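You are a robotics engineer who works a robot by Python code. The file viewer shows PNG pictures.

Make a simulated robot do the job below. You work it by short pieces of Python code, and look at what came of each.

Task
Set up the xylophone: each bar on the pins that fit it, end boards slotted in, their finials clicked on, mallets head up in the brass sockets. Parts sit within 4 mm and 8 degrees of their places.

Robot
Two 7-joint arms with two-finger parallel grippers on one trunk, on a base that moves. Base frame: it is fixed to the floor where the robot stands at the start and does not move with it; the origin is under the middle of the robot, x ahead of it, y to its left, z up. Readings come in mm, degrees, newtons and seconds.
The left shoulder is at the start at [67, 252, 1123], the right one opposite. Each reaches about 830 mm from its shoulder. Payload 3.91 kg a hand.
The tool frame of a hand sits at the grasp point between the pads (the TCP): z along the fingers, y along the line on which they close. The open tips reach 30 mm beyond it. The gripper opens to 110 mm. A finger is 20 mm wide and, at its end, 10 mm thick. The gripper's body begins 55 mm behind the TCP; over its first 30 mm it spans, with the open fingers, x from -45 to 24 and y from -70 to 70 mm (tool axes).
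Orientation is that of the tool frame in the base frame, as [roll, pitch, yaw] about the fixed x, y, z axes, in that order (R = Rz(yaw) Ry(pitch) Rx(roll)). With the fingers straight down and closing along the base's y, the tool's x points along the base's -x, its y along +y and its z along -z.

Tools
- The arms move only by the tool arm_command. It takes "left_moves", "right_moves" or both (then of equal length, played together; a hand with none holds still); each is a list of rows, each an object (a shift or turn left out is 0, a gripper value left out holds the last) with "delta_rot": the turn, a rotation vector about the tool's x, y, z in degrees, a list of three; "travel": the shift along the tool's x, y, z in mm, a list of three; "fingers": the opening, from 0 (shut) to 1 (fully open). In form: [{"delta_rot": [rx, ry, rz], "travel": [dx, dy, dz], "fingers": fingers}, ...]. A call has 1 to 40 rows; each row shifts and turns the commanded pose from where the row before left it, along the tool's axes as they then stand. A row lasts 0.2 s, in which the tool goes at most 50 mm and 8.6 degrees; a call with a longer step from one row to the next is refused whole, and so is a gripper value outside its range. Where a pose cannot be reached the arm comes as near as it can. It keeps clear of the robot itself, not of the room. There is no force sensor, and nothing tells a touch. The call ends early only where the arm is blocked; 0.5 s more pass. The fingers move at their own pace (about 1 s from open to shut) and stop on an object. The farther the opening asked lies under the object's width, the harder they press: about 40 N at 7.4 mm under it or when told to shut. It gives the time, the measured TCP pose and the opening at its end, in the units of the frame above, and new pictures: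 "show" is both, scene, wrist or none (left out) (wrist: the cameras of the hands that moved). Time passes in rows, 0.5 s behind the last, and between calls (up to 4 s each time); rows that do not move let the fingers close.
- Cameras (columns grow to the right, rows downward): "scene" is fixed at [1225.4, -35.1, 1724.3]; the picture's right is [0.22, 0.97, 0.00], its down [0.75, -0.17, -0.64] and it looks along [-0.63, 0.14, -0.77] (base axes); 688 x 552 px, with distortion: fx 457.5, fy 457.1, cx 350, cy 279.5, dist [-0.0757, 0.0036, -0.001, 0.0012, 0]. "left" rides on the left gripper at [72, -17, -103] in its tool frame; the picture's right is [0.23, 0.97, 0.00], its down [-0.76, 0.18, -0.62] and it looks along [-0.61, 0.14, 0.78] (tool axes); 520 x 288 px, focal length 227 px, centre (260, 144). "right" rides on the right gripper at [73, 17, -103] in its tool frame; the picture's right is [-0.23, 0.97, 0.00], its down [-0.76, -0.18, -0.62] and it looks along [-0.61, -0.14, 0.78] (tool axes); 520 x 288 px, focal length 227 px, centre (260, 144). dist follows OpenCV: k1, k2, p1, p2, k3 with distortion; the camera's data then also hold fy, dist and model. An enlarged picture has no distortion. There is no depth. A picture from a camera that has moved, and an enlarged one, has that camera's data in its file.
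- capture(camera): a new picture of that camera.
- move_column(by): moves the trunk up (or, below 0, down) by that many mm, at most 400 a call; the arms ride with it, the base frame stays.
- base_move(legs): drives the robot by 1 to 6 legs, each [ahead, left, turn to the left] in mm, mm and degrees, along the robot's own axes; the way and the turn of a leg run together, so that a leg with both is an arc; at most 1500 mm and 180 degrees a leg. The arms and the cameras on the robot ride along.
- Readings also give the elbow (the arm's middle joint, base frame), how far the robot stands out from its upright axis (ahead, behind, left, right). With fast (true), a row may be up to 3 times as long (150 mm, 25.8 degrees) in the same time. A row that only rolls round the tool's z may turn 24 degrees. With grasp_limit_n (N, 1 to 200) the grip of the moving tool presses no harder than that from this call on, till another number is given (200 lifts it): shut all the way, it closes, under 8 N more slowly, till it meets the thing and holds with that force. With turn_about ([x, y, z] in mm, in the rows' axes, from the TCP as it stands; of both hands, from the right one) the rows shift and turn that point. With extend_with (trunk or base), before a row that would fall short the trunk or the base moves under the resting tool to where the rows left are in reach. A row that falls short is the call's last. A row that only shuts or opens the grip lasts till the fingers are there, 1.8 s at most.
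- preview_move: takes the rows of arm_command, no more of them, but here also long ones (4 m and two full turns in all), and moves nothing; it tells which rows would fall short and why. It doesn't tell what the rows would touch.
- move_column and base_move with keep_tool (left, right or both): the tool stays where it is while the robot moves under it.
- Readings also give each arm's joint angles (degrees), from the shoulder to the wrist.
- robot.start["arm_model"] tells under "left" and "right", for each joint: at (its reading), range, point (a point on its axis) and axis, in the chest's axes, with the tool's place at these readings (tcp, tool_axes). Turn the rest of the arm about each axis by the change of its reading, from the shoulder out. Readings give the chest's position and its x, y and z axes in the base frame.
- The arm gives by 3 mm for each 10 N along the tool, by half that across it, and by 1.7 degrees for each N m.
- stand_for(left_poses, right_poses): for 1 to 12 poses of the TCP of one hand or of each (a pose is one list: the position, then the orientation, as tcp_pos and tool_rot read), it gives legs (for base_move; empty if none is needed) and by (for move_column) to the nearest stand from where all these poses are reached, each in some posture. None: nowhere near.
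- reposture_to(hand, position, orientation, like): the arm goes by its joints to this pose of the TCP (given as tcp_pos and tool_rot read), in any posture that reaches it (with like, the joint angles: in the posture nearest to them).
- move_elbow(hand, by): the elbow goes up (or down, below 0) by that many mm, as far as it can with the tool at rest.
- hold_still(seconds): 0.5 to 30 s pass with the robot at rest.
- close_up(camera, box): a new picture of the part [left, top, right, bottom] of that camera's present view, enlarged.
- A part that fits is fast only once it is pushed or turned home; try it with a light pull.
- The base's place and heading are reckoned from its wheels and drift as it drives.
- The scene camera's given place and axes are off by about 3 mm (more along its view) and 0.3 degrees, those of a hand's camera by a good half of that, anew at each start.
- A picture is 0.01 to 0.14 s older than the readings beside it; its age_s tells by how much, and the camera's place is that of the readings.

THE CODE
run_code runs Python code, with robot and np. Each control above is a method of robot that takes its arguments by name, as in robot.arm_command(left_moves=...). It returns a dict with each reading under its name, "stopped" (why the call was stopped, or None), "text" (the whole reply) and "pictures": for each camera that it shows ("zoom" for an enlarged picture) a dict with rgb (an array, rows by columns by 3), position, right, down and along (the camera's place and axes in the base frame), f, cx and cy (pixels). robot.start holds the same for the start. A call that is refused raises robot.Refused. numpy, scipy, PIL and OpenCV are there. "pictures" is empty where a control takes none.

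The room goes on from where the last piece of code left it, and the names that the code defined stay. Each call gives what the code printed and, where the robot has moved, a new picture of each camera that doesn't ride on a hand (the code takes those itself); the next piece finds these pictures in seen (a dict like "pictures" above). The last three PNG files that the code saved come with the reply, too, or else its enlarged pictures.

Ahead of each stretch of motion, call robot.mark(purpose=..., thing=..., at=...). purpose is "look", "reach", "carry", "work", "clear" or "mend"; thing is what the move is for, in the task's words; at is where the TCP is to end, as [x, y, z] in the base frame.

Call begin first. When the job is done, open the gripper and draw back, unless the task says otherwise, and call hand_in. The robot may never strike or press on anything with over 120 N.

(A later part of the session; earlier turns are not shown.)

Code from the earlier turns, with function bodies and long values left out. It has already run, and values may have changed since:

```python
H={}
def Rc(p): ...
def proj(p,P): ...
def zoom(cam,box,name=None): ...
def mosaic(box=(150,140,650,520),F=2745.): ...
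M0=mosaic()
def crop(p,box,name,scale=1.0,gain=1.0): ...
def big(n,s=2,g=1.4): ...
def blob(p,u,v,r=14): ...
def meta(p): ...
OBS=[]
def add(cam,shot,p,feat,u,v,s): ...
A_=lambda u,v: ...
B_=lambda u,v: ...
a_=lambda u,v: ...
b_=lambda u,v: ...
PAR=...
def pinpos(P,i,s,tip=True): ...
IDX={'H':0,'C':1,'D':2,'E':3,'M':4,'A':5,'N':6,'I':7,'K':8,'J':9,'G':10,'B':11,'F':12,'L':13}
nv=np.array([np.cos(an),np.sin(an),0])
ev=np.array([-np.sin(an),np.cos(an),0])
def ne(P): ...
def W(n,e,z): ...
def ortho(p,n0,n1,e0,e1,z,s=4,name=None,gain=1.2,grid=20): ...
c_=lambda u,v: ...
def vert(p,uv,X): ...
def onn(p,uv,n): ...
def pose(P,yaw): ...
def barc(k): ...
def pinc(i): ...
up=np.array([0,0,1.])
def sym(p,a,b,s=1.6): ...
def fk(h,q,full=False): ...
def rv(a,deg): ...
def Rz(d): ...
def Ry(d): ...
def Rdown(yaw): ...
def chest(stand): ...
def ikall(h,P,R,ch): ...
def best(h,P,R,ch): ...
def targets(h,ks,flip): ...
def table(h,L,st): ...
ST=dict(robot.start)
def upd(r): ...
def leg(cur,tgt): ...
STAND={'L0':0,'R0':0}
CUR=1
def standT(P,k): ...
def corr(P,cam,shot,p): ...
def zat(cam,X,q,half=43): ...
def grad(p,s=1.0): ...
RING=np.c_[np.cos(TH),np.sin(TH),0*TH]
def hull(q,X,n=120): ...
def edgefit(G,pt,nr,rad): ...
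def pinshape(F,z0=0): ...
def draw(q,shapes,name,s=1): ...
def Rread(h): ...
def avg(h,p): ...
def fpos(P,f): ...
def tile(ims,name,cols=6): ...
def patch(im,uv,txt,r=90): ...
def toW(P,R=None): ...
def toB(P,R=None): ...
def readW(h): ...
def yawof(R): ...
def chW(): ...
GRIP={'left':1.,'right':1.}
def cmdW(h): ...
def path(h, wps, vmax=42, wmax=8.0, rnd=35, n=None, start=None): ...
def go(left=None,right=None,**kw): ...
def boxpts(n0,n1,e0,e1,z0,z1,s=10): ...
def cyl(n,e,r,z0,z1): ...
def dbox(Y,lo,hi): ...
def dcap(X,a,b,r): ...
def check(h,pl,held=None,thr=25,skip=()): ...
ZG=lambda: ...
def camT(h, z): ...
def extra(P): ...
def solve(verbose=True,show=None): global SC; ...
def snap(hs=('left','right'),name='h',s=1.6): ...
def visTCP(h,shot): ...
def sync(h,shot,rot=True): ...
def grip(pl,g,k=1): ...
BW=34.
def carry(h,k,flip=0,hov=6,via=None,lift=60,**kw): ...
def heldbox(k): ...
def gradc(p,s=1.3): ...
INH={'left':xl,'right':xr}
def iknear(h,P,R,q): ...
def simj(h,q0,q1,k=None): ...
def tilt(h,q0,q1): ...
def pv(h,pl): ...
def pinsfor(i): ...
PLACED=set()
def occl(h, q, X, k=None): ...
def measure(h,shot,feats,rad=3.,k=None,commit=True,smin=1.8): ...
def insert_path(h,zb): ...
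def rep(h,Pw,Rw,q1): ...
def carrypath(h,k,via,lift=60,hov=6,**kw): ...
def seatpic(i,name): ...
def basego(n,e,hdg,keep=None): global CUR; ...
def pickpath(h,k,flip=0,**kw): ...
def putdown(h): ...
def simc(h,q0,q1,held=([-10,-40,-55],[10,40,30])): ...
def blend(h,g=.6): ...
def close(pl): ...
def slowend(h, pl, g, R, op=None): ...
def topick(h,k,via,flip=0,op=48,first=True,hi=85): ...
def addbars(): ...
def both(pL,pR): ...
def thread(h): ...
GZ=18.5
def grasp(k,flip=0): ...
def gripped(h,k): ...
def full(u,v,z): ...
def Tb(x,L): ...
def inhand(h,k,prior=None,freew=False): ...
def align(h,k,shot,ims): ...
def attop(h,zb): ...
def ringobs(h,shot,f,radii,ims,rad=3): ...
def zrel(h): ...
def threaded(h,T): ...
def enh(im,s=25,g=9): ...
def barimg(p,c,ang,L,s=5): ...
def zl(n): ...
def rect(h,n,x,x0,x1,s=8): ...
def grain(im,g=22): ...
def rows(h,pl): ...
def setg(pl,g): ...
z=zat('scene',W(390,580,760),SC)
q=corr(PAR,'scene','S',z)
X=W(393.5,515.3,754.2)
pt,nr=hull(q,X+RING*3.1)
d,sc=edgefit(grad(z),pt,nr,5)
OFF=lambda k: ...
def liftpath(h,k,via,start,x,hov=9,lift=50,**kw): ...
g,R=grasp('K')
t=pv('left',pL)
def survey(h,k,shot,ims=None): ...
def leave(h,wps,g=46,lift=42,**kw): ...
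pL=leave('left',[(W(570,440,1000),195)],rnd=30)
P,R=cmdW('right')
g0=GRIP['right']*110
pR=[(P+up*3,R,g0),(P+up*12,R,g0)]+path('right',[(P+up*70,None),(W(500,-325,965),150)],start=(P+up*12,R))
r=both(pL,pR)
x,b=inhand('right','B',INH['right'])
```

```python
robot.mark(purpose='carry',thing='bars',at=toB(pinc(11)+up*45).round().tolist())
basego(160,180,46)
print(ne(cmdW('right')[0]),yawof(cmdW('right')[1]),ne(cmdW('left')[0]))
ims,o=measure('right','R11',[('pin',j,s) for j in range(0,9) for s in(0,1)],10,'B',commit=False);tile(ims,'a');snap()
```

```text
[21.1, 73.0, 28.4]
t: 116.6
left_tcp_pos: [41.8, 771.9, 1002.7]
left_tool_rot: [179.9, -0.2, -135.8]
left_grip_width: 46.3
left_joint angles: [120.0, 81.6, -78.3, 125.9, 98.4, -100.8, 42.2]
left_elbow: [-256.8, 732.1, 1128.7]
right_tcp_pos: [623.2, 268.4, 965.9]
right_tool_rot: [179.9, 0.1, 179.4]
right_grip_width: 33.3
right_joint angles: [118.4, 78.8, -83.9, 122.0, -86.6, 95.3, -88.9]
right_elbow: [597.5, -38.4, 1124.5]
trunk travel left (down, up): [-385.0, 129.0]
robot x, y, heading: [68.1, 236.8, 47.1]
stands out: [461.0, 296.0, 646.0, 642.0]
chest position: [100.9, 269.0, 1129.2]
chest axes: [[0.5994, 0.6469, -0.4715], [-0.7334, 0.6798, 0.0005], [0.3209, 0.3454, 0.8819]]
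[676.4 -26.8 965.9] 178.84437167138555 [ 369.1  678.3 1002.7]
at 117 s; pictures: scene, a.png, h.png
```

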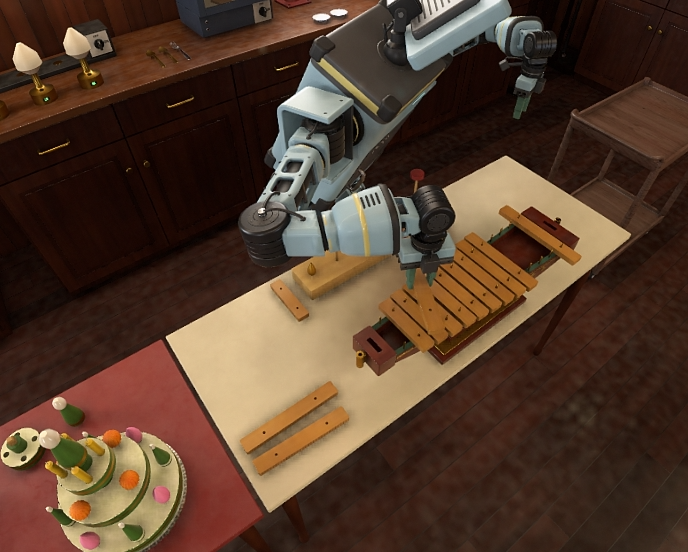

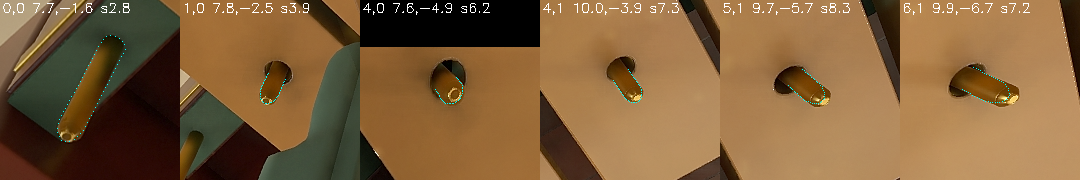

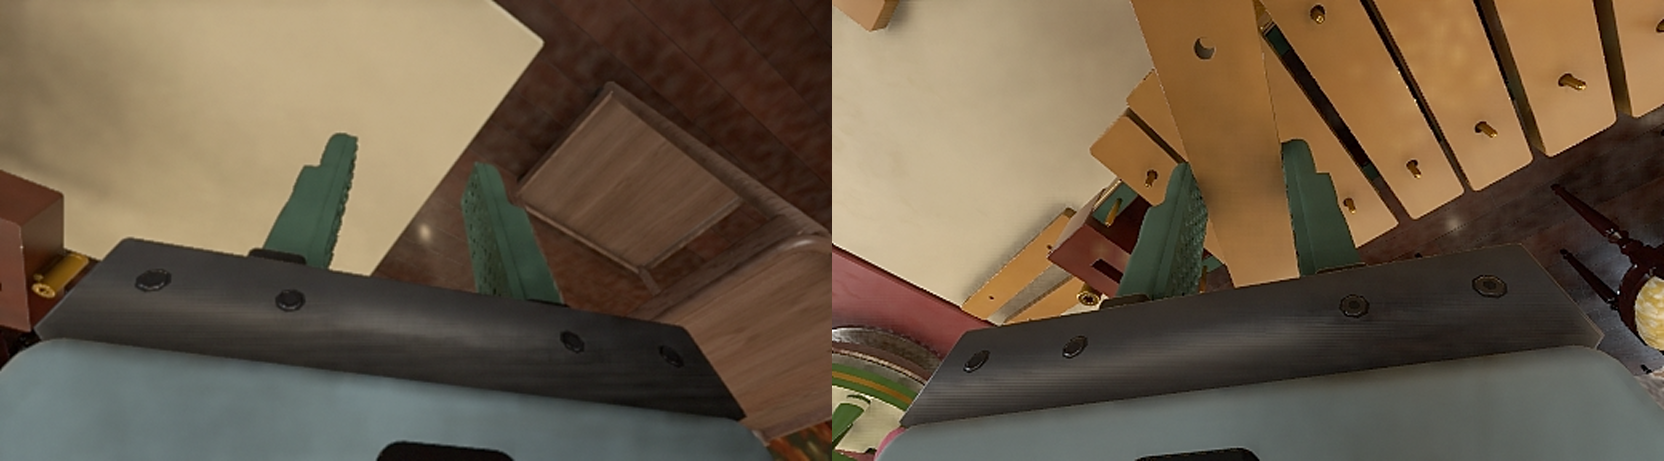

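```python
OBS.extend(o);solve(show=['R11'])
def measure(h,shot,feats,rad=3.,k=None,commit=True,smin=1.8):
    STAND.setdefault(shot,CUR);H[h]=robot.capture(camera=h)['pictures'][h]
    p0=avg(h,H[h]);q0=corr(PAR,h,shot,p0);ims=[];out=[]
    for f in feats:
        X=fpos(PAR,f);Xv=X+(9*up if f[0]=='pin' and f[1] in PLACED else 0);u,v=proj(q0,Xv);dep=(X-q0['position'])@q0['along']
        if not(8<u<512 and 5<v<280) or dep<0 or occl(h,q0,Xv,k) or (f[0]=='pin' and occl(h,q0,X+14*up,k)): continue
        z=zat(h,Xv,q0,43 if dep>230 else 65);z['position']=p0['position'];q=corr(PAR,h,shot,z);kk=q['f']/dep
        if f[0]=='pin':
            pl=f[1] in PLACED;pt,nr=hull(q,pinshape(X-13*up,14 if pl else -1))
            if pl:
                a,b=proj(q,X+up),proj(q,X+13*up);m=(pt-a)@(b-a)/((b-a)@(b-a))>.3;pt,nr=pt[m],nr[m]
            p2,n2=hull(q,X+13.4*up+RING*1.2,36);pt,nr=np.r_[pt,p2],np.r_[nr,n2]
        else: pt,nr=hull(q,X+RING*3.1)
        m=(pt[:,0]>3)&(pt[:,0]<517)&(pt[:,1]>3)&(pt[:,1]<285);pt,nr=pt[m],nr[m]
        if len(pt)<30: continue
        d,sc=edgefit(grad(z,1.3),pt,nr,int(rad*kk)+1);uv=proj(q,X)+d
        ims.append(patch(draw(q,[(pt[::2]+d,(0,255,255) if sc>smin else (255,0,0))],None),proj(q,Xv)+d,f'{f[1]},{f[2]} {d[0]/kk:.1f},{d[1]/kk:.1f} s{sc:.1f}'))
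        if sc>smin: out.append((h,shot,meta(z),f,float(uv[0]),float(uv[1]),.7 if f[0]=='hole' else 1.3))
    if commit: OBS.extend(out)
    return ims,out
OBS[:]=[o for o in OBS if o[1]!='R11']
ims,o=measure('right','R11',[('pin',j,s) for j in range(0,9) for s in(0,1)]+[('hole','F',0)],3,'B');solve(show=['R11']);sync('right','R11');tile(ims,'a')
INH['right']=x;T,Rp=carry('right','B',hov=10)
pR=path('right',[(T+up*25-ev*60,Rp),(T+up*12,None),(T,None)]);check('right',pR,heldbox('B'));t=pv('right',pR);print(t);assert t.startswith('every')
robot.mark(purpose='carry',thing='bars',at=toB(T).round().tolist())
r=go(right=pR);tile(survey('right','B','R12'),'b');snap(('right',))
```

```text
rms 0.49024587876878206
('stand', 3) [2.2, -1.23, -1.43] [0.85, 1.32, 0.1]
('shot', 'R11') [0.01, -0.0, -0.05, 0.04, 0.01, -0.0] [0.6, 0.6, 0.31, 0.05, 0.05, 0.05]
rms 0.46309155537312585
('stand', 3) [2.27, -2.15, -1.33] [0.85, 1.08, 0.08]
('shot', 'R11') [0.01, -0.01, -0.62, -0.01, 0.02, -0.0] [0.6, 0.6, 0.28, 0.04, 0.05, 0.05]
right vision-cmd [ 0.6  0.1 -1.4] [0.05, -0.06, 0.03]
right 10 rows; margin 19 q [124.7  20.5 -98.6  86.8 -83.5  84.1 -93.7] elbow [ 644.1   -1.  1151.8] close: {('pins', 'held'): (7, 9)}
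every row is in reach
right t 118.9 at [693.9 302.3 933.1] err [ 0.4  0.1 -0.4] [-0.27, 0.1, -0.03] grip 33.3 q [115.9, 21.0, -86.4, 86.9, -92.0, 92.8, -93.3] elb [ 646.3   -1.2 1111.9]
6 pins
right B in hand [-14.58, -0.03, 17.23, 0.07, 0.04, 0.22, 34.02] holes 1 edges 34 rms 0.39
rms 0.6125107396738447
('stand', 3) [1.45, -1.8, -1.33] [0.84, 0.92, 0.07]
('shot', 'R12') [-0.79, 0.29, 2.1, 0.05, -0.01, -0.02] [0.59, 0.48, 0.41, 0.06, 0.05, 0.05]
  out R12 ('pin', 13, 1) [2.8 9.1]
  joint fit [-14.96, -0.33, 19.24, 0.48, -0.03, 0.19, 34.29] [0.07, -0.3, -0.27, -0.0, -0.0, 0.01] scene res [ 0.6 -0.2 -0.2 -0.3]
   B hole 0 minus pin apex [-0.1  1.6 10.5]
   B hole 1 minus pin apex [-0.   0.9 10.4]
  turn needed [0.09, -0.0, 0.32]
right vision-cmd [0.4 1.  1.7] [-0.1, 0.03, -0.09]
at 119 s; pictures: scene, a.png, b.png, h.png
```

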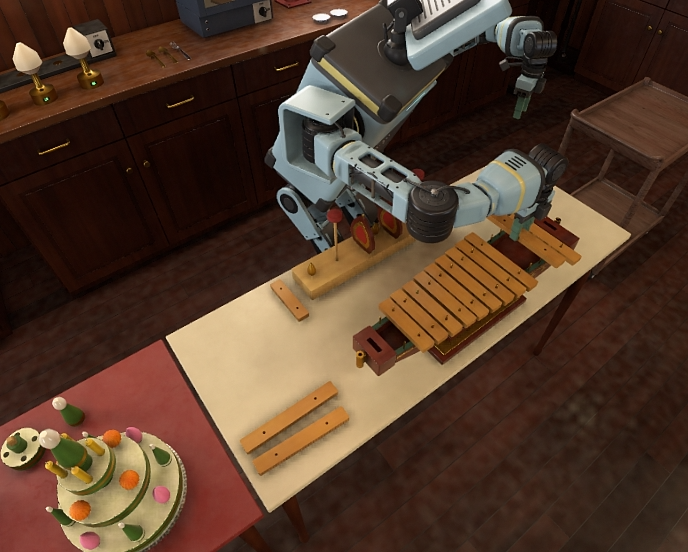

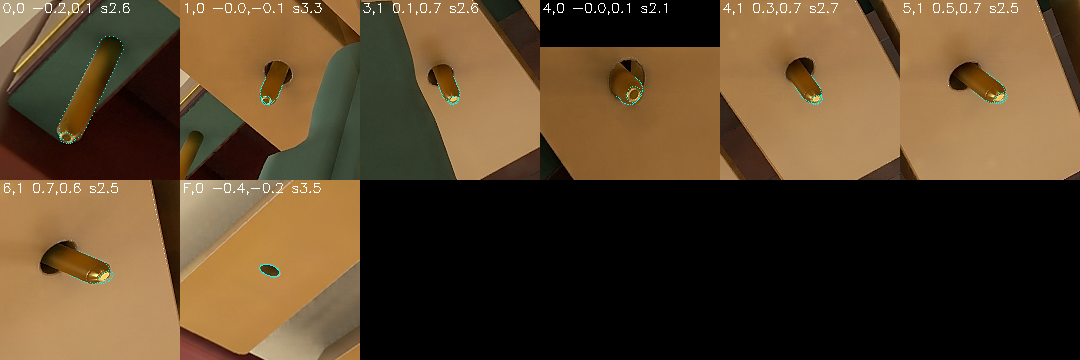

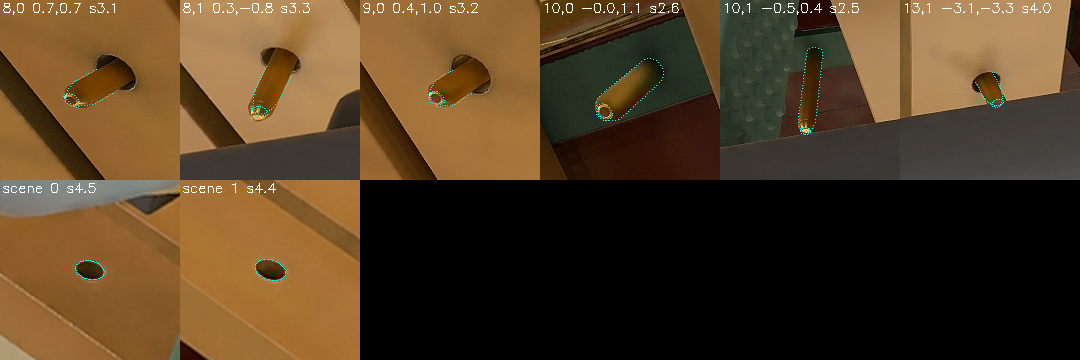

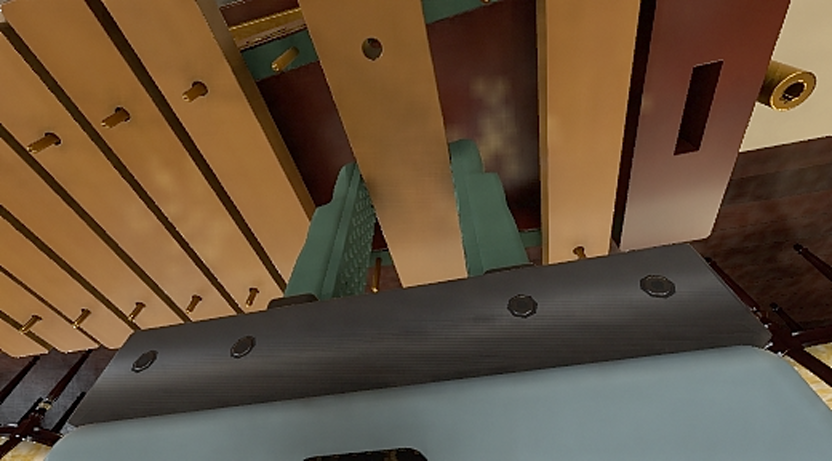

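```python
OBS[:]=[o for o in OBS if not(o[1]=='R12' and o[3] in(('pin',13,1),('pin',8,1)))]
ims=[];OBS.append(ringobs('right','R12',('pt','sockL'),(4.6,8.5),ims))
a,o=measure('right','R12',[('pin',j,1) for j in(5,6,7)],2,'B');ims+=a
solve(show=['R12']);INH['right'],b=inhand('right','B',INH['right']*[1,0,1,0,0,0,0]+[0,0,0,0,0,0,BW]);align('right','B','R12',ims);tile(ims,'a')
```

```text
rms 0.4901980807567951
('stand', 3) [1.85, -2.65, -1.27] [0.77, 0.88, 0.07]
('shot', 'R12') [-0.42, 0.11, 0.54, -0.0, 0.0, 0.02] [0.5, 0.46, 0.28, 0.05, 0.05, 0.04]
  out R12 ('pin', 7, 1) [-1.4  3.3]
right B in hand [-14.56, -0.05, 17.2, -0.03, 0.06, 0.25, 34.03] holes 1 edges 34 rms 0.51
  joint fit [-14.67, -0.08, 17.61, 0.19, -0.05, 0.2, 34.06] [0.16, 0.06, -0.08, 0.0, -0.0, -0.0] scene res [-0.1 -0.1 -0.1 -0.1]
   B hole 0 minus pin apex [-0.2  1.1 10.5]
   B hole 1 minus pin apex [-0.2  0.6 10.4]
  turn needed [0.13, 0.0, 0.22]
right vision-cmd [ 0.2 -0.3 -1.6] [-0.05, 0.01, 0.04]
at 119 s; pictures: a.png
```

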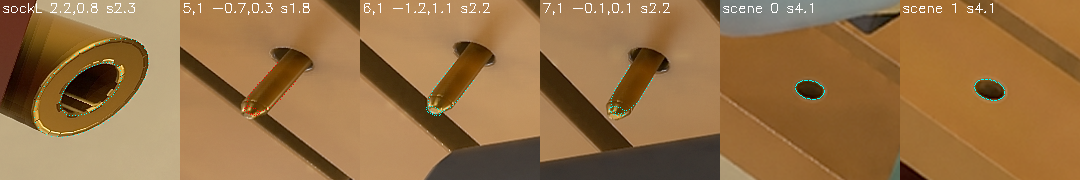

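```python
thread('right')
def reachpath(h,k,via,op=46,hi=60,flip=0):
    g,R=grasp(k,flip);pl=leave(h,via+[(g+up*hi,R),(g+up*16,None)],g=op,rnd=30)+[(g+up*7,R,op),(g+up*1.5,R,op),(g,R,op)]
    check(h,pl,skip=('pins',));t=pv(h,pl);print(t);assert t.startswith('every');return pl
pR=reachpath('right','F',[(W(680,-290,940),135)],hi=90)
robot.mark(purpose='reach',thing='bars',at=toB(pR[-1][0]).round().tolist())
r=go(right=pR);PLACED.add(11);addbars()
ims,o=measure('right','R13',[('hole',k,i) for k in'FG' for i in(0,1)],4);solve(show=['R13']);sync('right','R13');tile(ims,'a');snap(('right',))
g,R=grasp('F');print('to go',ne(g-cmdW('right')[0]))
```

```text
right t 120.5 at [693.5 299.7 897.8] err [-0.1 -2.4  0. ] [-0.29, 0.14, -0.2] grip 33.3 q [113.5, 21.2, -89.2, 86.7, -94.0, 89.0, -93.6] elb [ 644.1   -4.9 1098.1]
right B in hand [-14.5, 0.08, 17.05, -0.4, -0.02, 0.08, 34.07] holes 1 edges 34 rms 0.42
threaded True
right 26 rows; margin 17 q [ 49.2  97.8 -63.   77.  -69.8  52.  -94.3] elbow [ 437.2 -338.9 1143.5] close: {('bars', 'fing'): (23, 0)}
every row is in reach
right t 126.3 at [ 684.7 -385.7  768.7] err [ 2.4  1.6 -3.8] [0.22, -0.01, 0.26] grip 46.2 q [104.1, 96.7, -108.5, 76.8, -79.6, 59.0, -92.1] elb [ 417.2 -345.8 1113.3]
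rms 0.4875370765695994
('stand', 3) [1.98, -2.62, -1.26] [0.69, 0.82, 0.06]
('shot', 'R13') [0.08, 0.21, 0.13, 0.0, -0.0, -0.0] [0.47, 0.44, 0.43, 0.05, 0.05, 0.05]
right vision-cmd [ 2.7  2.2 -2.8] [0.13, 0.13, 0.24]
to go [-3.  -2.3  2.8]
at 126 s; pictures: scene, t.png, a.png, h.png
```

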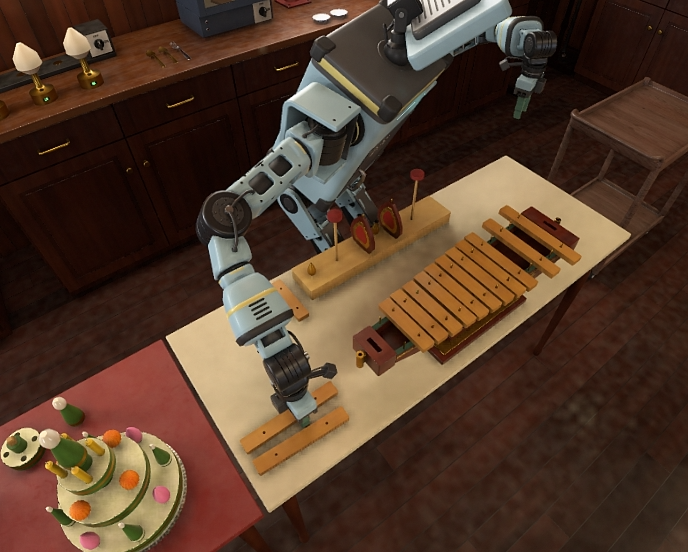

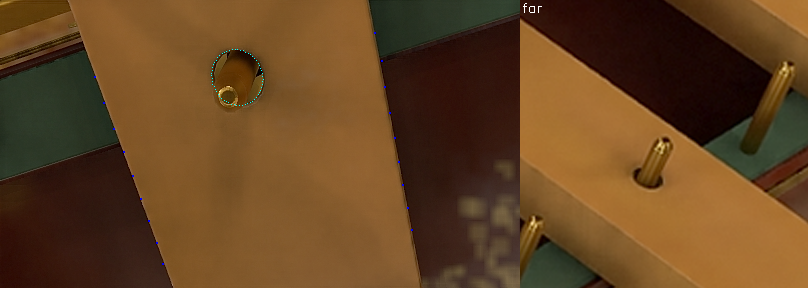

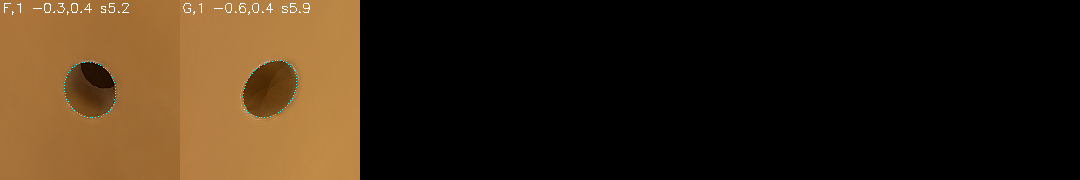

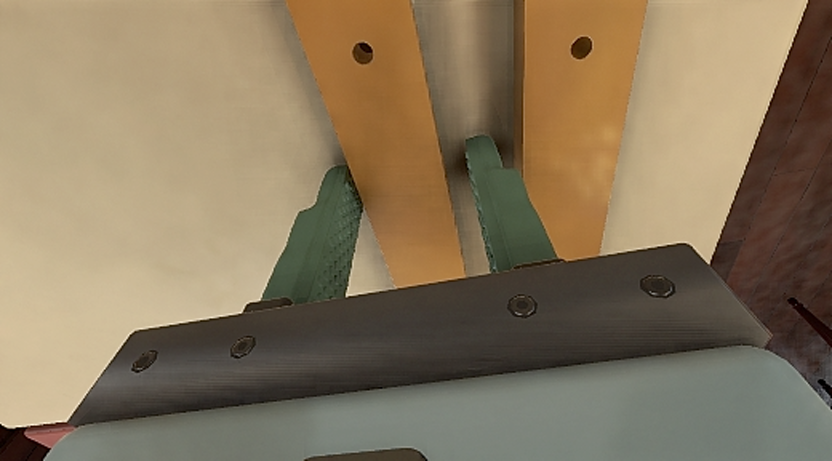

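```python
def fetch(h,k,via,**kw):
    g,R=grasp(k);op=GRIP[h]*110;INH[h]=np.array([-OFF(k),0,GZ,0,0,0,BW]);P,_=cmdW(h)
    pl=[(g,R,op)]*3+[(g,R,0)]+liftpath(h,k,via,(g,R),INH[h],**kw);t=pv(h,pl);print(len(pl),t);assert t.startswith('every')
    robot.mark(purpose='carry',thing='bars',at=toB(pl[-1][0]).round().tolist())
    r=go(**{h:pl});print([l for l in r['text'].split('\n') if 'reach' in l])
fetch('right','F',[(W(682,-370,925),122),(W(690,-200,960),165),(W(692,100,960),205)],hov=11)
tile(survey('right','F','R14'),'a');snap(('right',))
```

```text
right 26 rows; margin 6 q [112.3  13.4 -80.4  78.6 -97.3  96.9 -94.9] elbow [ 637.9   40.5 1091.9] close: {('pins', 'held'): (11, 25), ('bars', 'held'): (24, 25)}
30 every row is in reach
right t 132.9 at [694.4 341.5 937. ] err [ 0.9 -0.6  1.9] [0.22, -0.23, -0.06] grip 33.0 q [115.9, 14.3, -85.7, 79.4, -93.1, 93.2, -94.2] elb [ 642.4   35.4 1110.3]
[]
5 pins
right F in hand [-14.59, 0.03, 17.93, -1.42, -0.07, -0.11, 34.02] holes 1 edges 33 rms 0.6
rms 0.5017104798810279
('stand', 3) [1.88, -2.45, -1.26] [0.67, 0.77, 0.06]
('shot', 'R14') [-0.32, 0.37, 0.06, 0.01, -0.02, -0.02] [0.41, 0.39, 0.37, 0.05, 0.05, 0.05]
  joint fit [-14.68, -0.04, 18.5, -0.23, -0.06, -0.09, 34.01] [-0.01, -0.03, -0.04, 0.0, -0.0, -0.0] scene res [-0.2 -0.2  0.2  0.1]
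   F hole 0 minus pin apex [ 0.5 -0.  12.4]
   F hole 1 minus pin apex [ 0.5  0.2 13.7]
  turn needed [-0.26, 0.45, -0.1]
right vision-cmd [ 0.3 -0.2  1.9] [0.23, -0.39, 0.05]
at 133 s; pictures: scene, a.png, h.png
```

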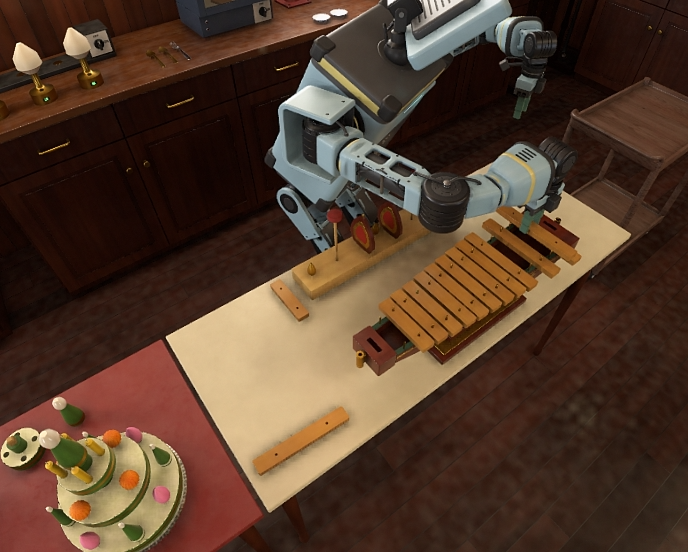

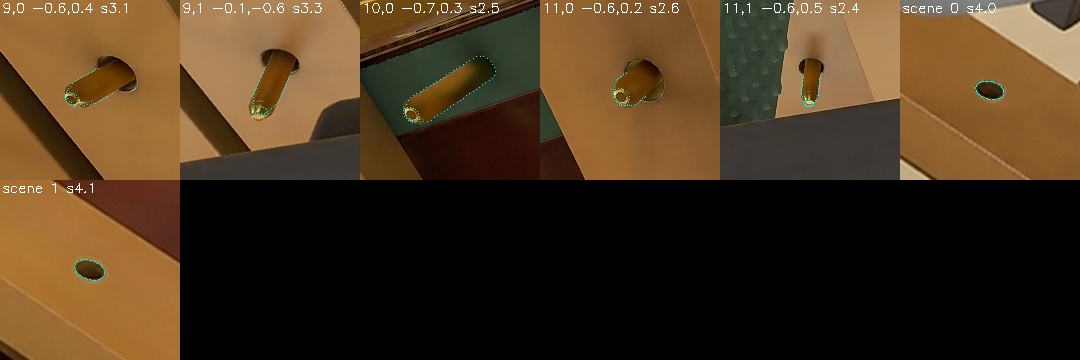

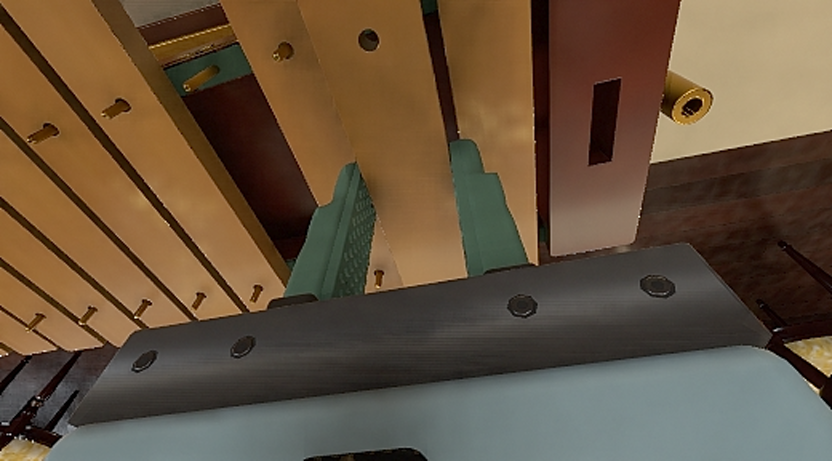

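```python
p0=avg('right',H['right']);q0=corr(PAR,'right','R14',p0);SL=zat('right',(PAR[('pt','slL0')]+PAR[('pt','slL2')])/2+ev*15,q0,75);SL['position']=p0['position'];q=corr(PAR,'right','R14',SL)
draw(q,[(proj(q,np.array([PAR[('pt',f'slL{i}')]+d for i in range(4) for d in np.r_[RING*.4]])),(0,255,255))],'a',2.5)
thread('right')
g,R=grasp('G');pR=leave('right',[(W(725,-290,940),135),(g+up*90,R),(g+up*16,None)],g=48,rnd=30)+[(g+up*9,R,48),(g+up*5,R,48)];check('right',pR,skip=('pins',));t=pv('right',pR);print(t);assert t.startswith('every')
robot.mark(purpose='reach',thing='bars',at=toB(g).round().tolist())
r=go(right=pR);PLACED.add(12);addbars()
ims,o=measure('right','R15',[('hole','G',1),('hole','G',0)],4);solve(show=['R15']);sync('right','R15');print('to go',ne(grasp('G')[0]-cmdW('right')[0]))
fetch('right','G',[(W(735,-380,925),120),(W(715,-200,960),165),(W(698,80,960),205)],hov=9)
tile(survey('right','G','R16'),'b')
```

```text
right t 134.3 at [691.9 341.3 910.1] err [-1.6 -0.8 -0.6] [-0.18, 0.4, 0.1] grip 33.0 q [113.6, 14.2, -86.7, 78.9, -94.4, 91.2, -94.7] elb [ 641.5   41.6 1096.4]
right F in hand [-14.41, 0.29, 17.15, -0.35, -0.01, -0.28, 34.04] holes 1 edges 34 rms 0.42
threaded True
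right 26 rows; margin 13 q [ 33.4  81.9 -22.6  58.6 -88.   71.1 -95.3] elbow [ 460.8 -326.4 1066. ] close: {('blkL', 'fing'): (22, 0), ('bars', 'fing'): (1, 0)}
every row is in reach
right t 140.1 at [ 740.9 -401.2  778. ] err [-2.6 -0.5  0.4] [0.09, 0.04, -0.17] grip 48.1 q [94.0, 86.9, -95.9, 59.6, -74.7, 63.6, -96.3] elb [ 471.2 -321.9 1096.8]
rms 0.4997534383679996
('stand', 3) [1.88, -2.35, -1.26] [0.65, 0.76, 0.06]
('shot', 'R15') [-0.13, 0.35, -0.06, 0.01, 0.0, -0.0] [0.4, 0.38, 0.59, 0.05, 0.05, 0.05]
right vision-cmd [-2.6  0.2  0.3] [0.16, 0.04, -0.23]
to go [ 2.6 -0.4 -5.3]
right 25 rows; margin 1 q [ 128.7   27.1 -103.6   93.5  -81.2   80.8  -94.5] elbow [ 644.7  -38.5 1167.8] close: {('pins', 'held'): (9, 24), ('bars', 'held'): (22, 24)}
29 every row is in reach
right t 147.2 at [697.3 260.2 930.7] err [-0.6 -1.8 -2.4] [-0.36, -0.17, 0.14] grip 33.4 q [115.4, 27.9, -86.4, 93.3, -92.3, 92.9, -94.0] elb [ 647.4  -42.2 1108.7]
[]
7 pins
right G in hand [-9.5, 0.02, 17.26, -1.06, -0.05, 0.1, 34.03] holes 1 edges 29 rms 0.72
rms 0.6265761703386848
('stand', 3) [1.77, -1.92, -1.28] [0.65, 0.74, 0.06]
('shot', 'R16') [-0.39, 0.93, 1.06, 0.21, 0.0, -0.04] [0.35, 0.47, 0.32, 0.12, 0.05, 0.05]
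  out R16 ('pin', 9, 1) [-0.7 -4.4]
  out R16 ('pin', 13, 1) [3.8 7.1]
  joint fit [-9.72, -0.2, 18.94, 0.07, 0.06, 0.05, 34.12] [0.04, -0.49, -0.18, -0.0, 0.0, 0.01] scene res [ 1.3  0.  -0.3 -0.4]
   G hole 0 minus pin apex [-0.4 -0.   7.2]
   G hole 1 minus pin apex [-0.4 -0.2  7.6]
  turn needed [0.17, 0.27, 0.1]
right vision-cmd [-0.1  0.  -1.2] [-0.14, -0.33, 0.0]
at 147 s; pictures: scene, a.png, t.png, b.png
```

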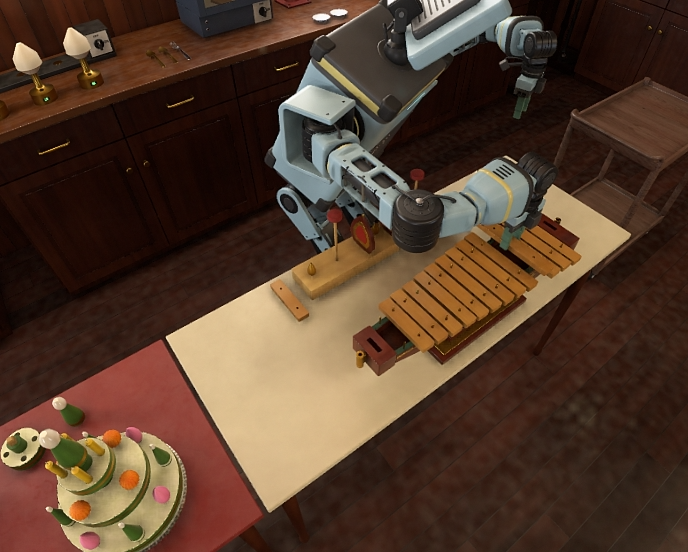

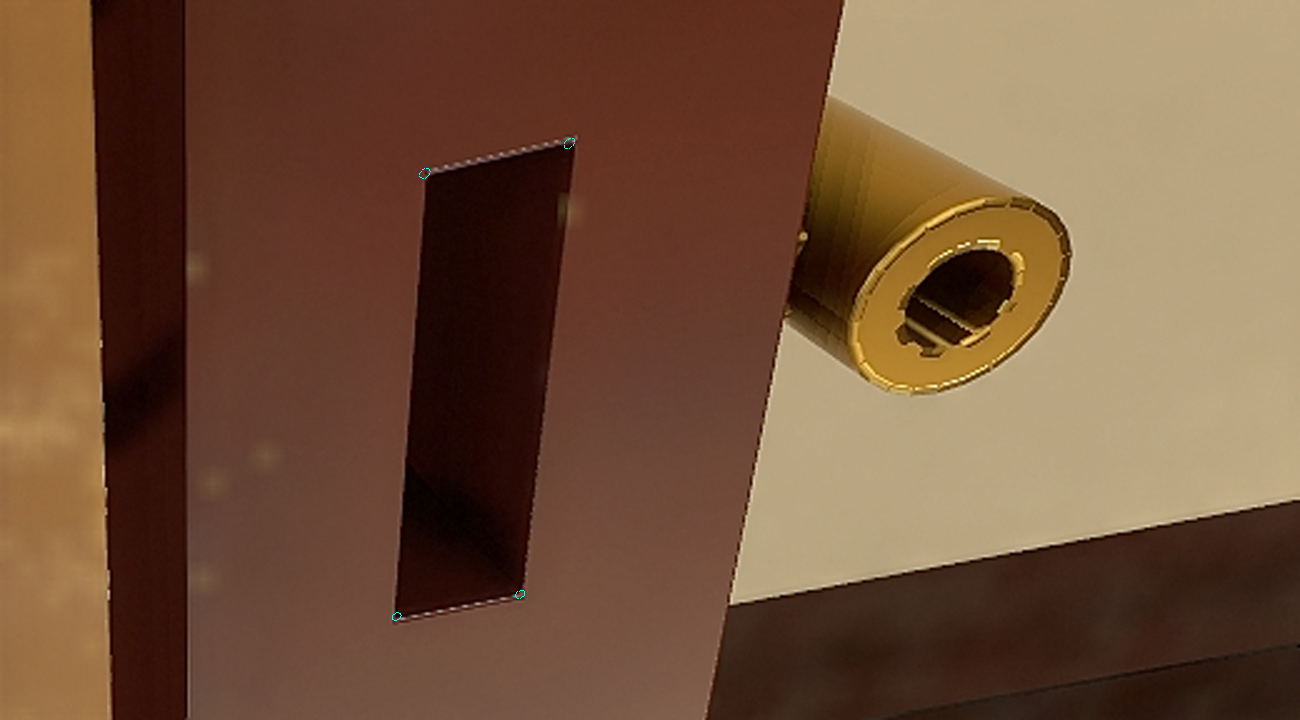

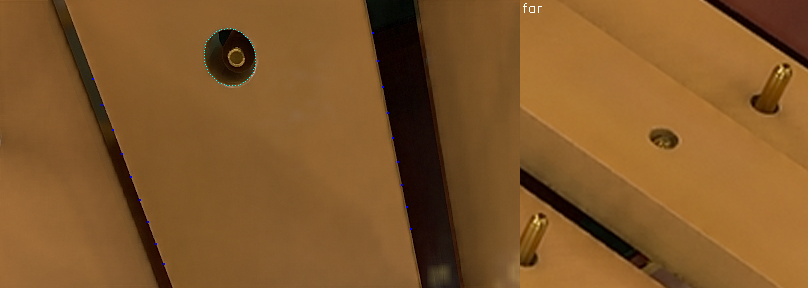

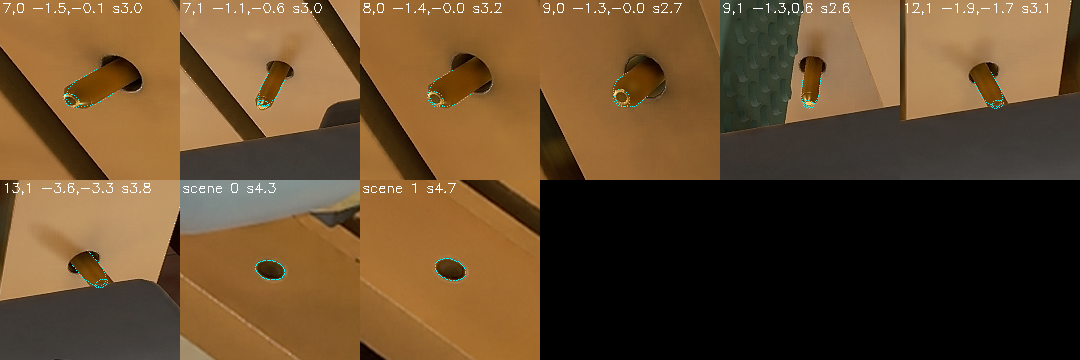

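```python
OBS[:]=[o for o in OBS if not(o[1]=='R16' and o[3] in(('pin',13,1),('pin',12,1)))]
def occl(h,q,X,k=None):
    t=camT(h,q);Y=t['position']+Rc(t).T@(Rc(q)@(X-q['position']));S=t['position']+np.linspace(0,1,200)[:,None]*(Y-t['position']);g=ST[h+'_grip_width']/2
    B=[([-11,g-1,-55],[11,g+16,31]),([-11,-g-16,-55],[11,-g+1,31]),([-45,-70,-120],[23.5,70,-54])]
    if k: B.append((np.array(heldbox(k)[0])-1,np.array(heldbox(k)[1])+1))
    return any(dbox(S,*b)==0 for b in B)
for i,uv in enumerate([(425,174),(574,140),(524,596),(396,620)]): add('right','R14',SL,('pt',f'slL{i}'),uv[0]/2.5,uv[1]/2.5,.8)
add('right','R14',SL,('pt','sockL'),961/2.5,296/2.5,.8)
ims=[];OBS.append(ringobs('right','R16',('pt','sockL'),(4.6,8.5),ims))
solve(show=['R16','R14']);INH['right'],b=inhand('right','G',INH['right']*[1,0,1,0,0,0,0]+[0,0,0,0,0,0,BW]);align('right','G','R16',ims);tile(ims,'a')
for k in PAR:
    if k[0]=='pt': print(k,ne(PAR[k]))
print(ne(pinc(0)),ne(pinc(13)),np.degrees(PAR['xy'][2]))
```

```text
rms 0.8100667214114698
('stand', 3) [1.78, -2.07, -1.28] [0.64, 0.74, 0.06]
('shot', 'R14') [-0.19, 0.13, -0.31, -0.03, -0.03, -0.0] [0.35, 0.36, 0.25, 0.05, 0.05, 0.04]
('shot', 'R16') [-0.32, 0.39, 2.11, 0.61, 0.05, -0.15] [0.36, 0.47, 0.32, 0.12, 0.06, 0.09]
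  out R14 ('pin', 9, 1) [-1.2  3.7]
  out R16 ('pin', 9, 1) [-0.9 -6.3]
  out R16 ('pt', 'sockL') [1.1 9.9]
right G in hand [-9.47, 0.03, 17.21, -0.92, -0.03, 0.08, 34.03] holes 1 edges 28 rms 0.72
  joint fit [-9.83, -0.33, 19.77, 0.17, 0.14, 0.06, 34.25] [0.08, -0.56, -0.26, -0.0, -0.0, 0.01] scene res [ 1.8  0.  -0.5 -0.5]
   G hole 0 minus pin apex [-0.3  0.1  7.5]
   G hole 1 minus pin apex [-0.3 -0.4  8. ]
  turn needed [-0.2, 0.16, 0.21]
right vision-cmd [0.  0.  1.1] [0.4, 0.04, -0.11]
('pt', 'sockR') [ 708.2 -226.7  873.9]
('pt', 'slR0') [ 687.2 -193.3  873.6]
('pt', 'slR1') [ 687.6 -181.7  873.8]
('pt', 'slR2') [ 729.6 -181.9  873.8]
('pt', 'slR3') [ 729.4 -193.5  873.8]
('pt', 'sockL') [707.7 470.8 874.2]
('pt', 'slL0') [687.2 426.2 873.9]
('pt', 'slL1') [687.1 437.5 874.2]
('pt', 'slL2') [729.  437.7 874.4]
('pt', 'slL3') [729.2 426.5 874. ]
[ 708.5 -137.8  890.4] [708.2 382.  890.4] 115.02492091445231
at 147 s; pictures: a.png
```

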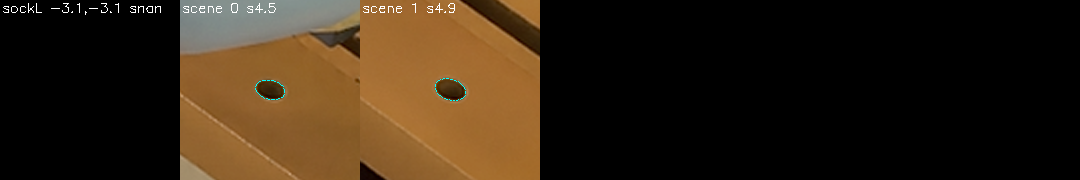

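```python
OBS[:]=[o for o in OBS if not(o[1]=='R16' and o[3]==('pt','sockL')) and not(o[1]=='R14' and o[3]==('pin',9,1))]
ims=[];solve(show=['R16','R14']);INH['right'],b=inhand('right','G',np.array([-9.6,0,18,0,0,0,BW]));align('right','G','R16',ims)
assert np.abs(PAR[('shot','R16')][3:]).max()<.12
thread('right')
```

```text
rms 0.49516422531386955
('stand', 3) [1.81, -2.13, -1.26] [0.64, 0.73, 0.06]
('shot', 'R14') [-0.07, 0.06, -0.23, 0.0, 0.01, -0.03] [0.35, 0.36, 0.24, 0.05, 0.05, 0.04]
('shot', 'R16') [-0.15, 0.93, -0.25, 0.01, -0.01, 0.01] [0.34, 0.38, 0.37, 0.05, 0.05, 0.05]
right G in hand [-9.5, 0.09, 17.05, -0.85, -0.04, 0.03, 34.02] holes 1 edges 28 rms 0.63
  joint fit [-9.6, -0.02, 17.87, -0.08, 0.06, 0.02, 34.04] [-0.01, -0.18, -0.08, -0.0, 0.0, 0.01] scene res [ 0.5  0.  -0.1 -0.2]
   G hole 0 minus pin apex [-0.6 -0.3  7.1]
   G hole 1 minus pin apex [-0.6 -0.3  7.3]
  turn needed [0.37, 0.28, -0.0]
right vision-cmd [ 0.1 -0.4 -2.4] [-0.6, -0.05, 0.16]
right t 148.7 at [699.  262.6 910.9] err [0.3 0.5 0.2] [0.2, 0.27, 0.08] grip 33.4 q [113.5, 28.2, -87.1, 93.2, -93.9, 90.7, -94.3] elb [ 647.5  -43.  1100. ]
right G in hand [-9.45, 0.07, 16.93, -0.26, 0.07, 0.05, 34.07] holes 1 edges 34 rms 0.4
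threaded True
at 149 s; pictures: scene, t.png
```

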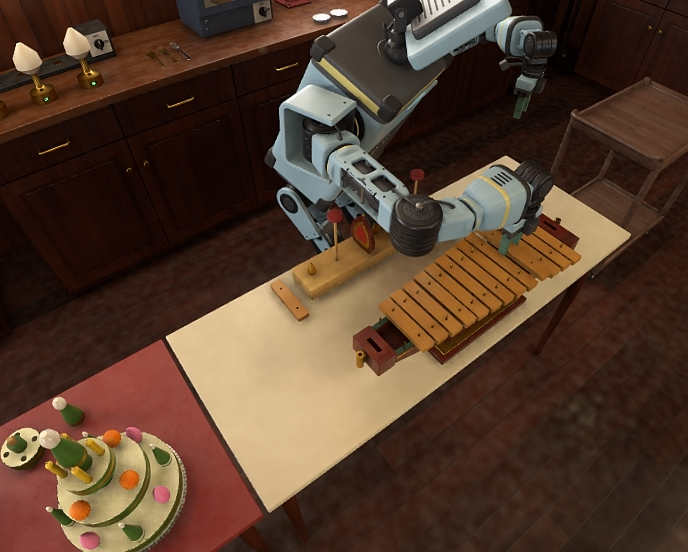

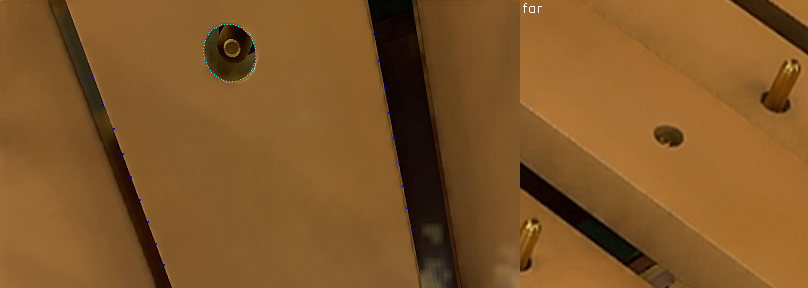

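```python
R2=Rdown(205);R1=Rdown(115)
LR=[('H',W(401,-226,773),R2),('Hup',W(420,-226,900),R2),('0',pinc(0)+45*up,R2),('eb',W(386,35,890),R2),('ebup',W(386,35,940),R2),('slot',W(708,-187,1020),R2),('fin',W(386,-140,812),R2),('finup',W(400,-140,900),R2),('peg',W(708,-187,1045),R2),('mal',W(386,-56,961),R1),('malup',W(386,-56,1010),R1),('sock',W(708,-227,1100),R1)]
LL=[('eb',W(386,136,890),R2),('ebup',W(386,136,940),R2),('slot',W(708,432,1020),R2),('fin',W(386,86,812),R2),('peg',W(708,432,1045),R2),('mal',W(388,225,961),R1),('malup',W(388,225,1010),R1),('sock',W(708,471,1100),R1)]
out=[]
for n in(25,35,45,55,65):
    for e in(80,100,120,140):
        for hd in(20,25,30):
            ch=chest((n,e,hd));a=[best('right',P,R,ch)[0] for _,P,R in LR];b=[best('left',P,R,ch)[0] for _,P,R in LL];out.append((round(float(min(a+b)),1),n,e,hd))
out.sort(reverse=True);print(out[:8])
for o in out[:2]: table('right',LR,o[1:]);table('left',LL,o[1:])
```

```text
[(7.3, 45, 80, 25), (7.0, 45, 100, 25), (6.1, 45, 120, 25), (5.8, 65, 140, 20), (5.5, 35, 120, 25), (5.3, 55, 80, 25), (5.2, 45, 140, 25), (5.0, 55, 100, 25)]
right (45, 80, 25) H:16 Hup:12 0:23 eb:18 ebup:18 slot:17 fin:9 finup:7 peg:16 mal:9 malup:10 sock:20
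left (45, 80, 25) eb:17 ebup:17 slot:26 fin:28 peg:24 mal:8 malup:10 sock:8
right (45, 100, 25) H:17 Hup:13 0:21 eb:16 ebup:15 slot:15 fin:9 finup:7 peg:14 mal:7 malup:9 sock:18
left (45, 100, 25) eb:20 ebup:19 slot:27 fin:30 peg:25 mal:10 malup:12 sock:12
at 149 s; pictures: none, as the robot has not moved
```

```python
pR=leave('right',[(W(672,40,1000),222)],g=48,rnd=30);check('right',pR);t=pv('right',pR);print(t);assert t.startswith('every')
robot.mark(purpose='clear',thing='bars',at=toB(pR[-1][0]).round().tolist())
r=go(right=pR);PLACED.add(10);addbars()
robot.mark(purpose='reach',thing='bars',at=toB(grasp('H',180)[0]).round().tolist())
basego(47,100,25)
print(ne(cmdW('right')[0]),yawof(cmdW('right')[1]),ne(cmdW('left')[0]),yawof(cmdW('left')[1]))
ims,o=measure('right','R17',[('hole','H',0),('hole','H',1),('pin',0,0),('pin',0,1)]+[('pin',j,0) for j in(1,2,3,4)],11,commit=False)
a,o2=measure('left','L13',[('pin',j,0) for j in(9,10,11,12,13)],11,commit=False);tile(ims+a,'a');snap()
```

```text
right 9 rows; margin 11 q [ 112.9   65.1  -71.1  120.   -84.8  103.3 -120.9] elbow [ 571.6 -242.2 1116.5] close: {('bars', 'fing'): (2, 0)}
every row is in reach
right t 151.2 at [670.4  38.6 998.9] err [-1.6 -1.4 -1.1] [0.29, 0.13, 0.04] grip 48.4 q [121.0, 66.4, -80.4, 120.4, -82.7, 99.5, -121.3] elb [ 569.4 -246.8 1131.6]
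[-129.5, -61.5, -20.8]
t: 153.0
left_tcp_pos: [173.2, 619.4, 1001.6]
left_tool_rot: [-180.0, -0.1, -157.0]
left_grip_width: 46.3
left_joint angles: [121.5, 81.6, -79.6, 125.9, 98.7, -100.8, 42.2]
left_elbow: [-118.5, 693.2, 1129.8]
right_tcp_pos: [522.6, 11.5, 999.4]
right_tool_rot: [179.9, 0.0, -158.2]
right_grip_width: 48.4
right_joint angles: [121.1, 66.1, -80.4, 120.3, -82.7, 99.8, -121.0]
right_elbow: [446.8, -282.3, 1133.4]
trunk travel left (down, up): [-384.0, 130.0]
robot x, y, heading: [6.3, 108.3, 26.2]
stands out: [478.0, 297.0, 646.0, 615.0]
chest position: [47.2, 129.7, 1130.0]
chest axes: [[0.7923, 0.3855, -0.4729], [-0.4373, 0.8993, 0.0003], [0.4254, 0.2066, 0.8811]]
[ 470.4 -220.   999.4] 200.5351809689619 [ 426.1  479.7 1001.6] 201.7351809689619
at 153 s; pictures: scene, a.png, h.png
```

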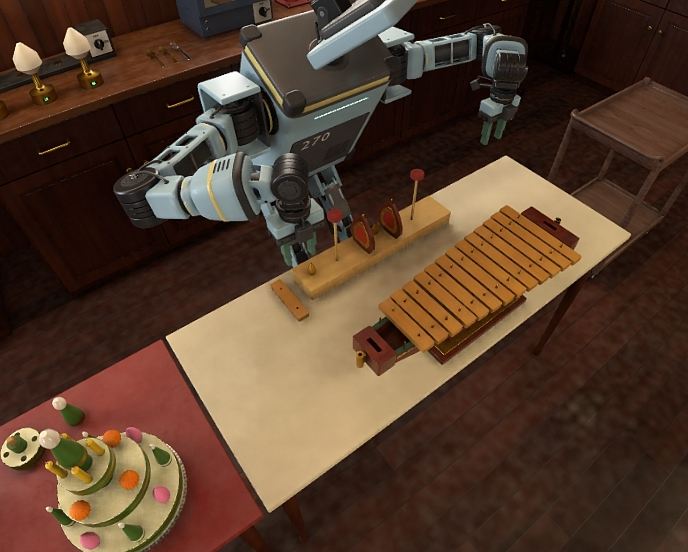

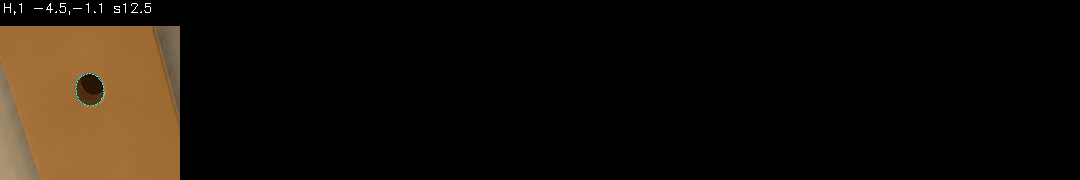

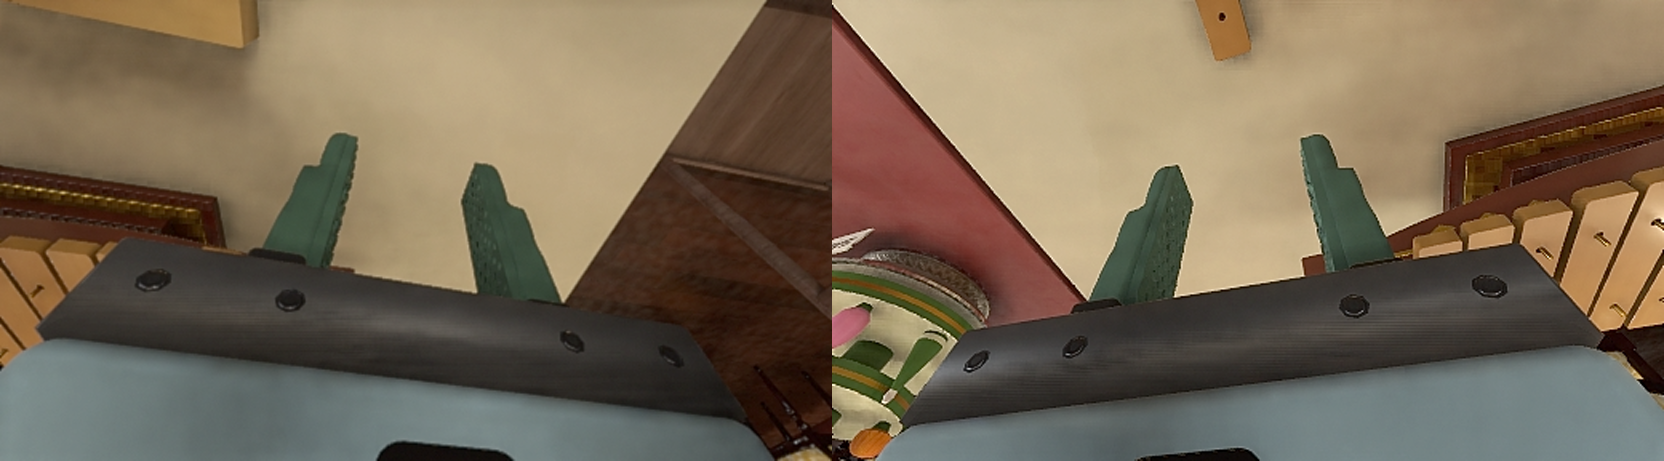

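```python
def occl(h,q,X,k=None):
    t=camT(h,q);Y=t['position']+Rc(t).T@(Rc(q)@(X-q['position']));S=t['position']+np.linspace(0,1,300)[:,None]*(Y-t['position']);g=ST[h+'_grip_width']/2
    B=[([-11,g-1,-55],[11,g+16,31]),([-11,-g-16,-55],[11,-g+1,31]),([-45,-55,-120],[23.5,55,-54])]
    if k: B.append((np.array(heldbox(k)[0])-1,np.array(heldbox(k)[1])+1))
    return any(dbox(S,*b)==0 for b in B)
OBS.extend(o);solve(show=['R17'])
ims,o=measure('right','R17',[('pin',j,0) for j in(4,5)],5,commit=False);a,o2=measure('left','L13',[('pin',j,0) for j in(5,6,7,8)],8,commit=False);tile(ims+a,'a')
g,R=grasp('H',180)
pR=path('right',[(g+up*110+nv*8,R),(g+up*45,None)]);check('right',pR);t=pv('right',pR);print(t);assert t.startswith('every')
robot.mark(purpose='reach',thing='bars',at=toB(g).round().tolist())
r=go(right=pR)
ims,o3=measure('right','R18',[('hole','H',0),('hole','H',1)],5);OBS.extend(o);solve(show=['R17','R18']);sync('right','R18');tile(ims,'b');snap(('right',),'h',2.4)
```

```text
rms 0.4926080221828336
('stand', 4) [-1.7, -0.32, -0.78] [1.95, 6.82, 0.79]
('shot', 'R17') [-0.01, -0.01, -0.0, -0.0, 0.0, -0.0] [0.6, 0.6, 0.6, 0.05, 0.05, 0.05]
right 7 rows; margin 11 q [  78.1   73.8  -69.3  131.8 -109.9   83.7 -122.5] elbow [ 213.6 -466.2 1051.3] close: {('holder', 'fing'): (15, 6)}
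every row is in reach
right t 155.6 at [ 403.8 -224.   817.2] err [ 2.   1.8 -0.4] [-0.27, 0.1, 0.3] grip 48.4 q [99.8, 74.1, -93.5, 131.2, -107.9, 77.8, -120.6] elb [ 226.  -465.8 1079.9]
rms 0.48957147563904596
('stand', 4) [-1.86, -0.37, -0.8] [0.75, 1.04, 0.09]
('shot', 'R17') [0.16, 0.1, -0.2, -0.0, -0.0, -0.0] [0.49, 0.47, 0.37, 0.05, 0.05, 0.05]
('shot', 'R18') [-0.17, -0.1, -0.02, -0.0, 0.0, -0.0] [0.49, 0.47, 0.5, 0.05, 0.05, 0.05]
right vision-cmd [ 2.4  1.8 -0.5] [-0.2, 0.03, 0.25]
at 156 s; pictures: scene, a.png, b.png, h.png
```

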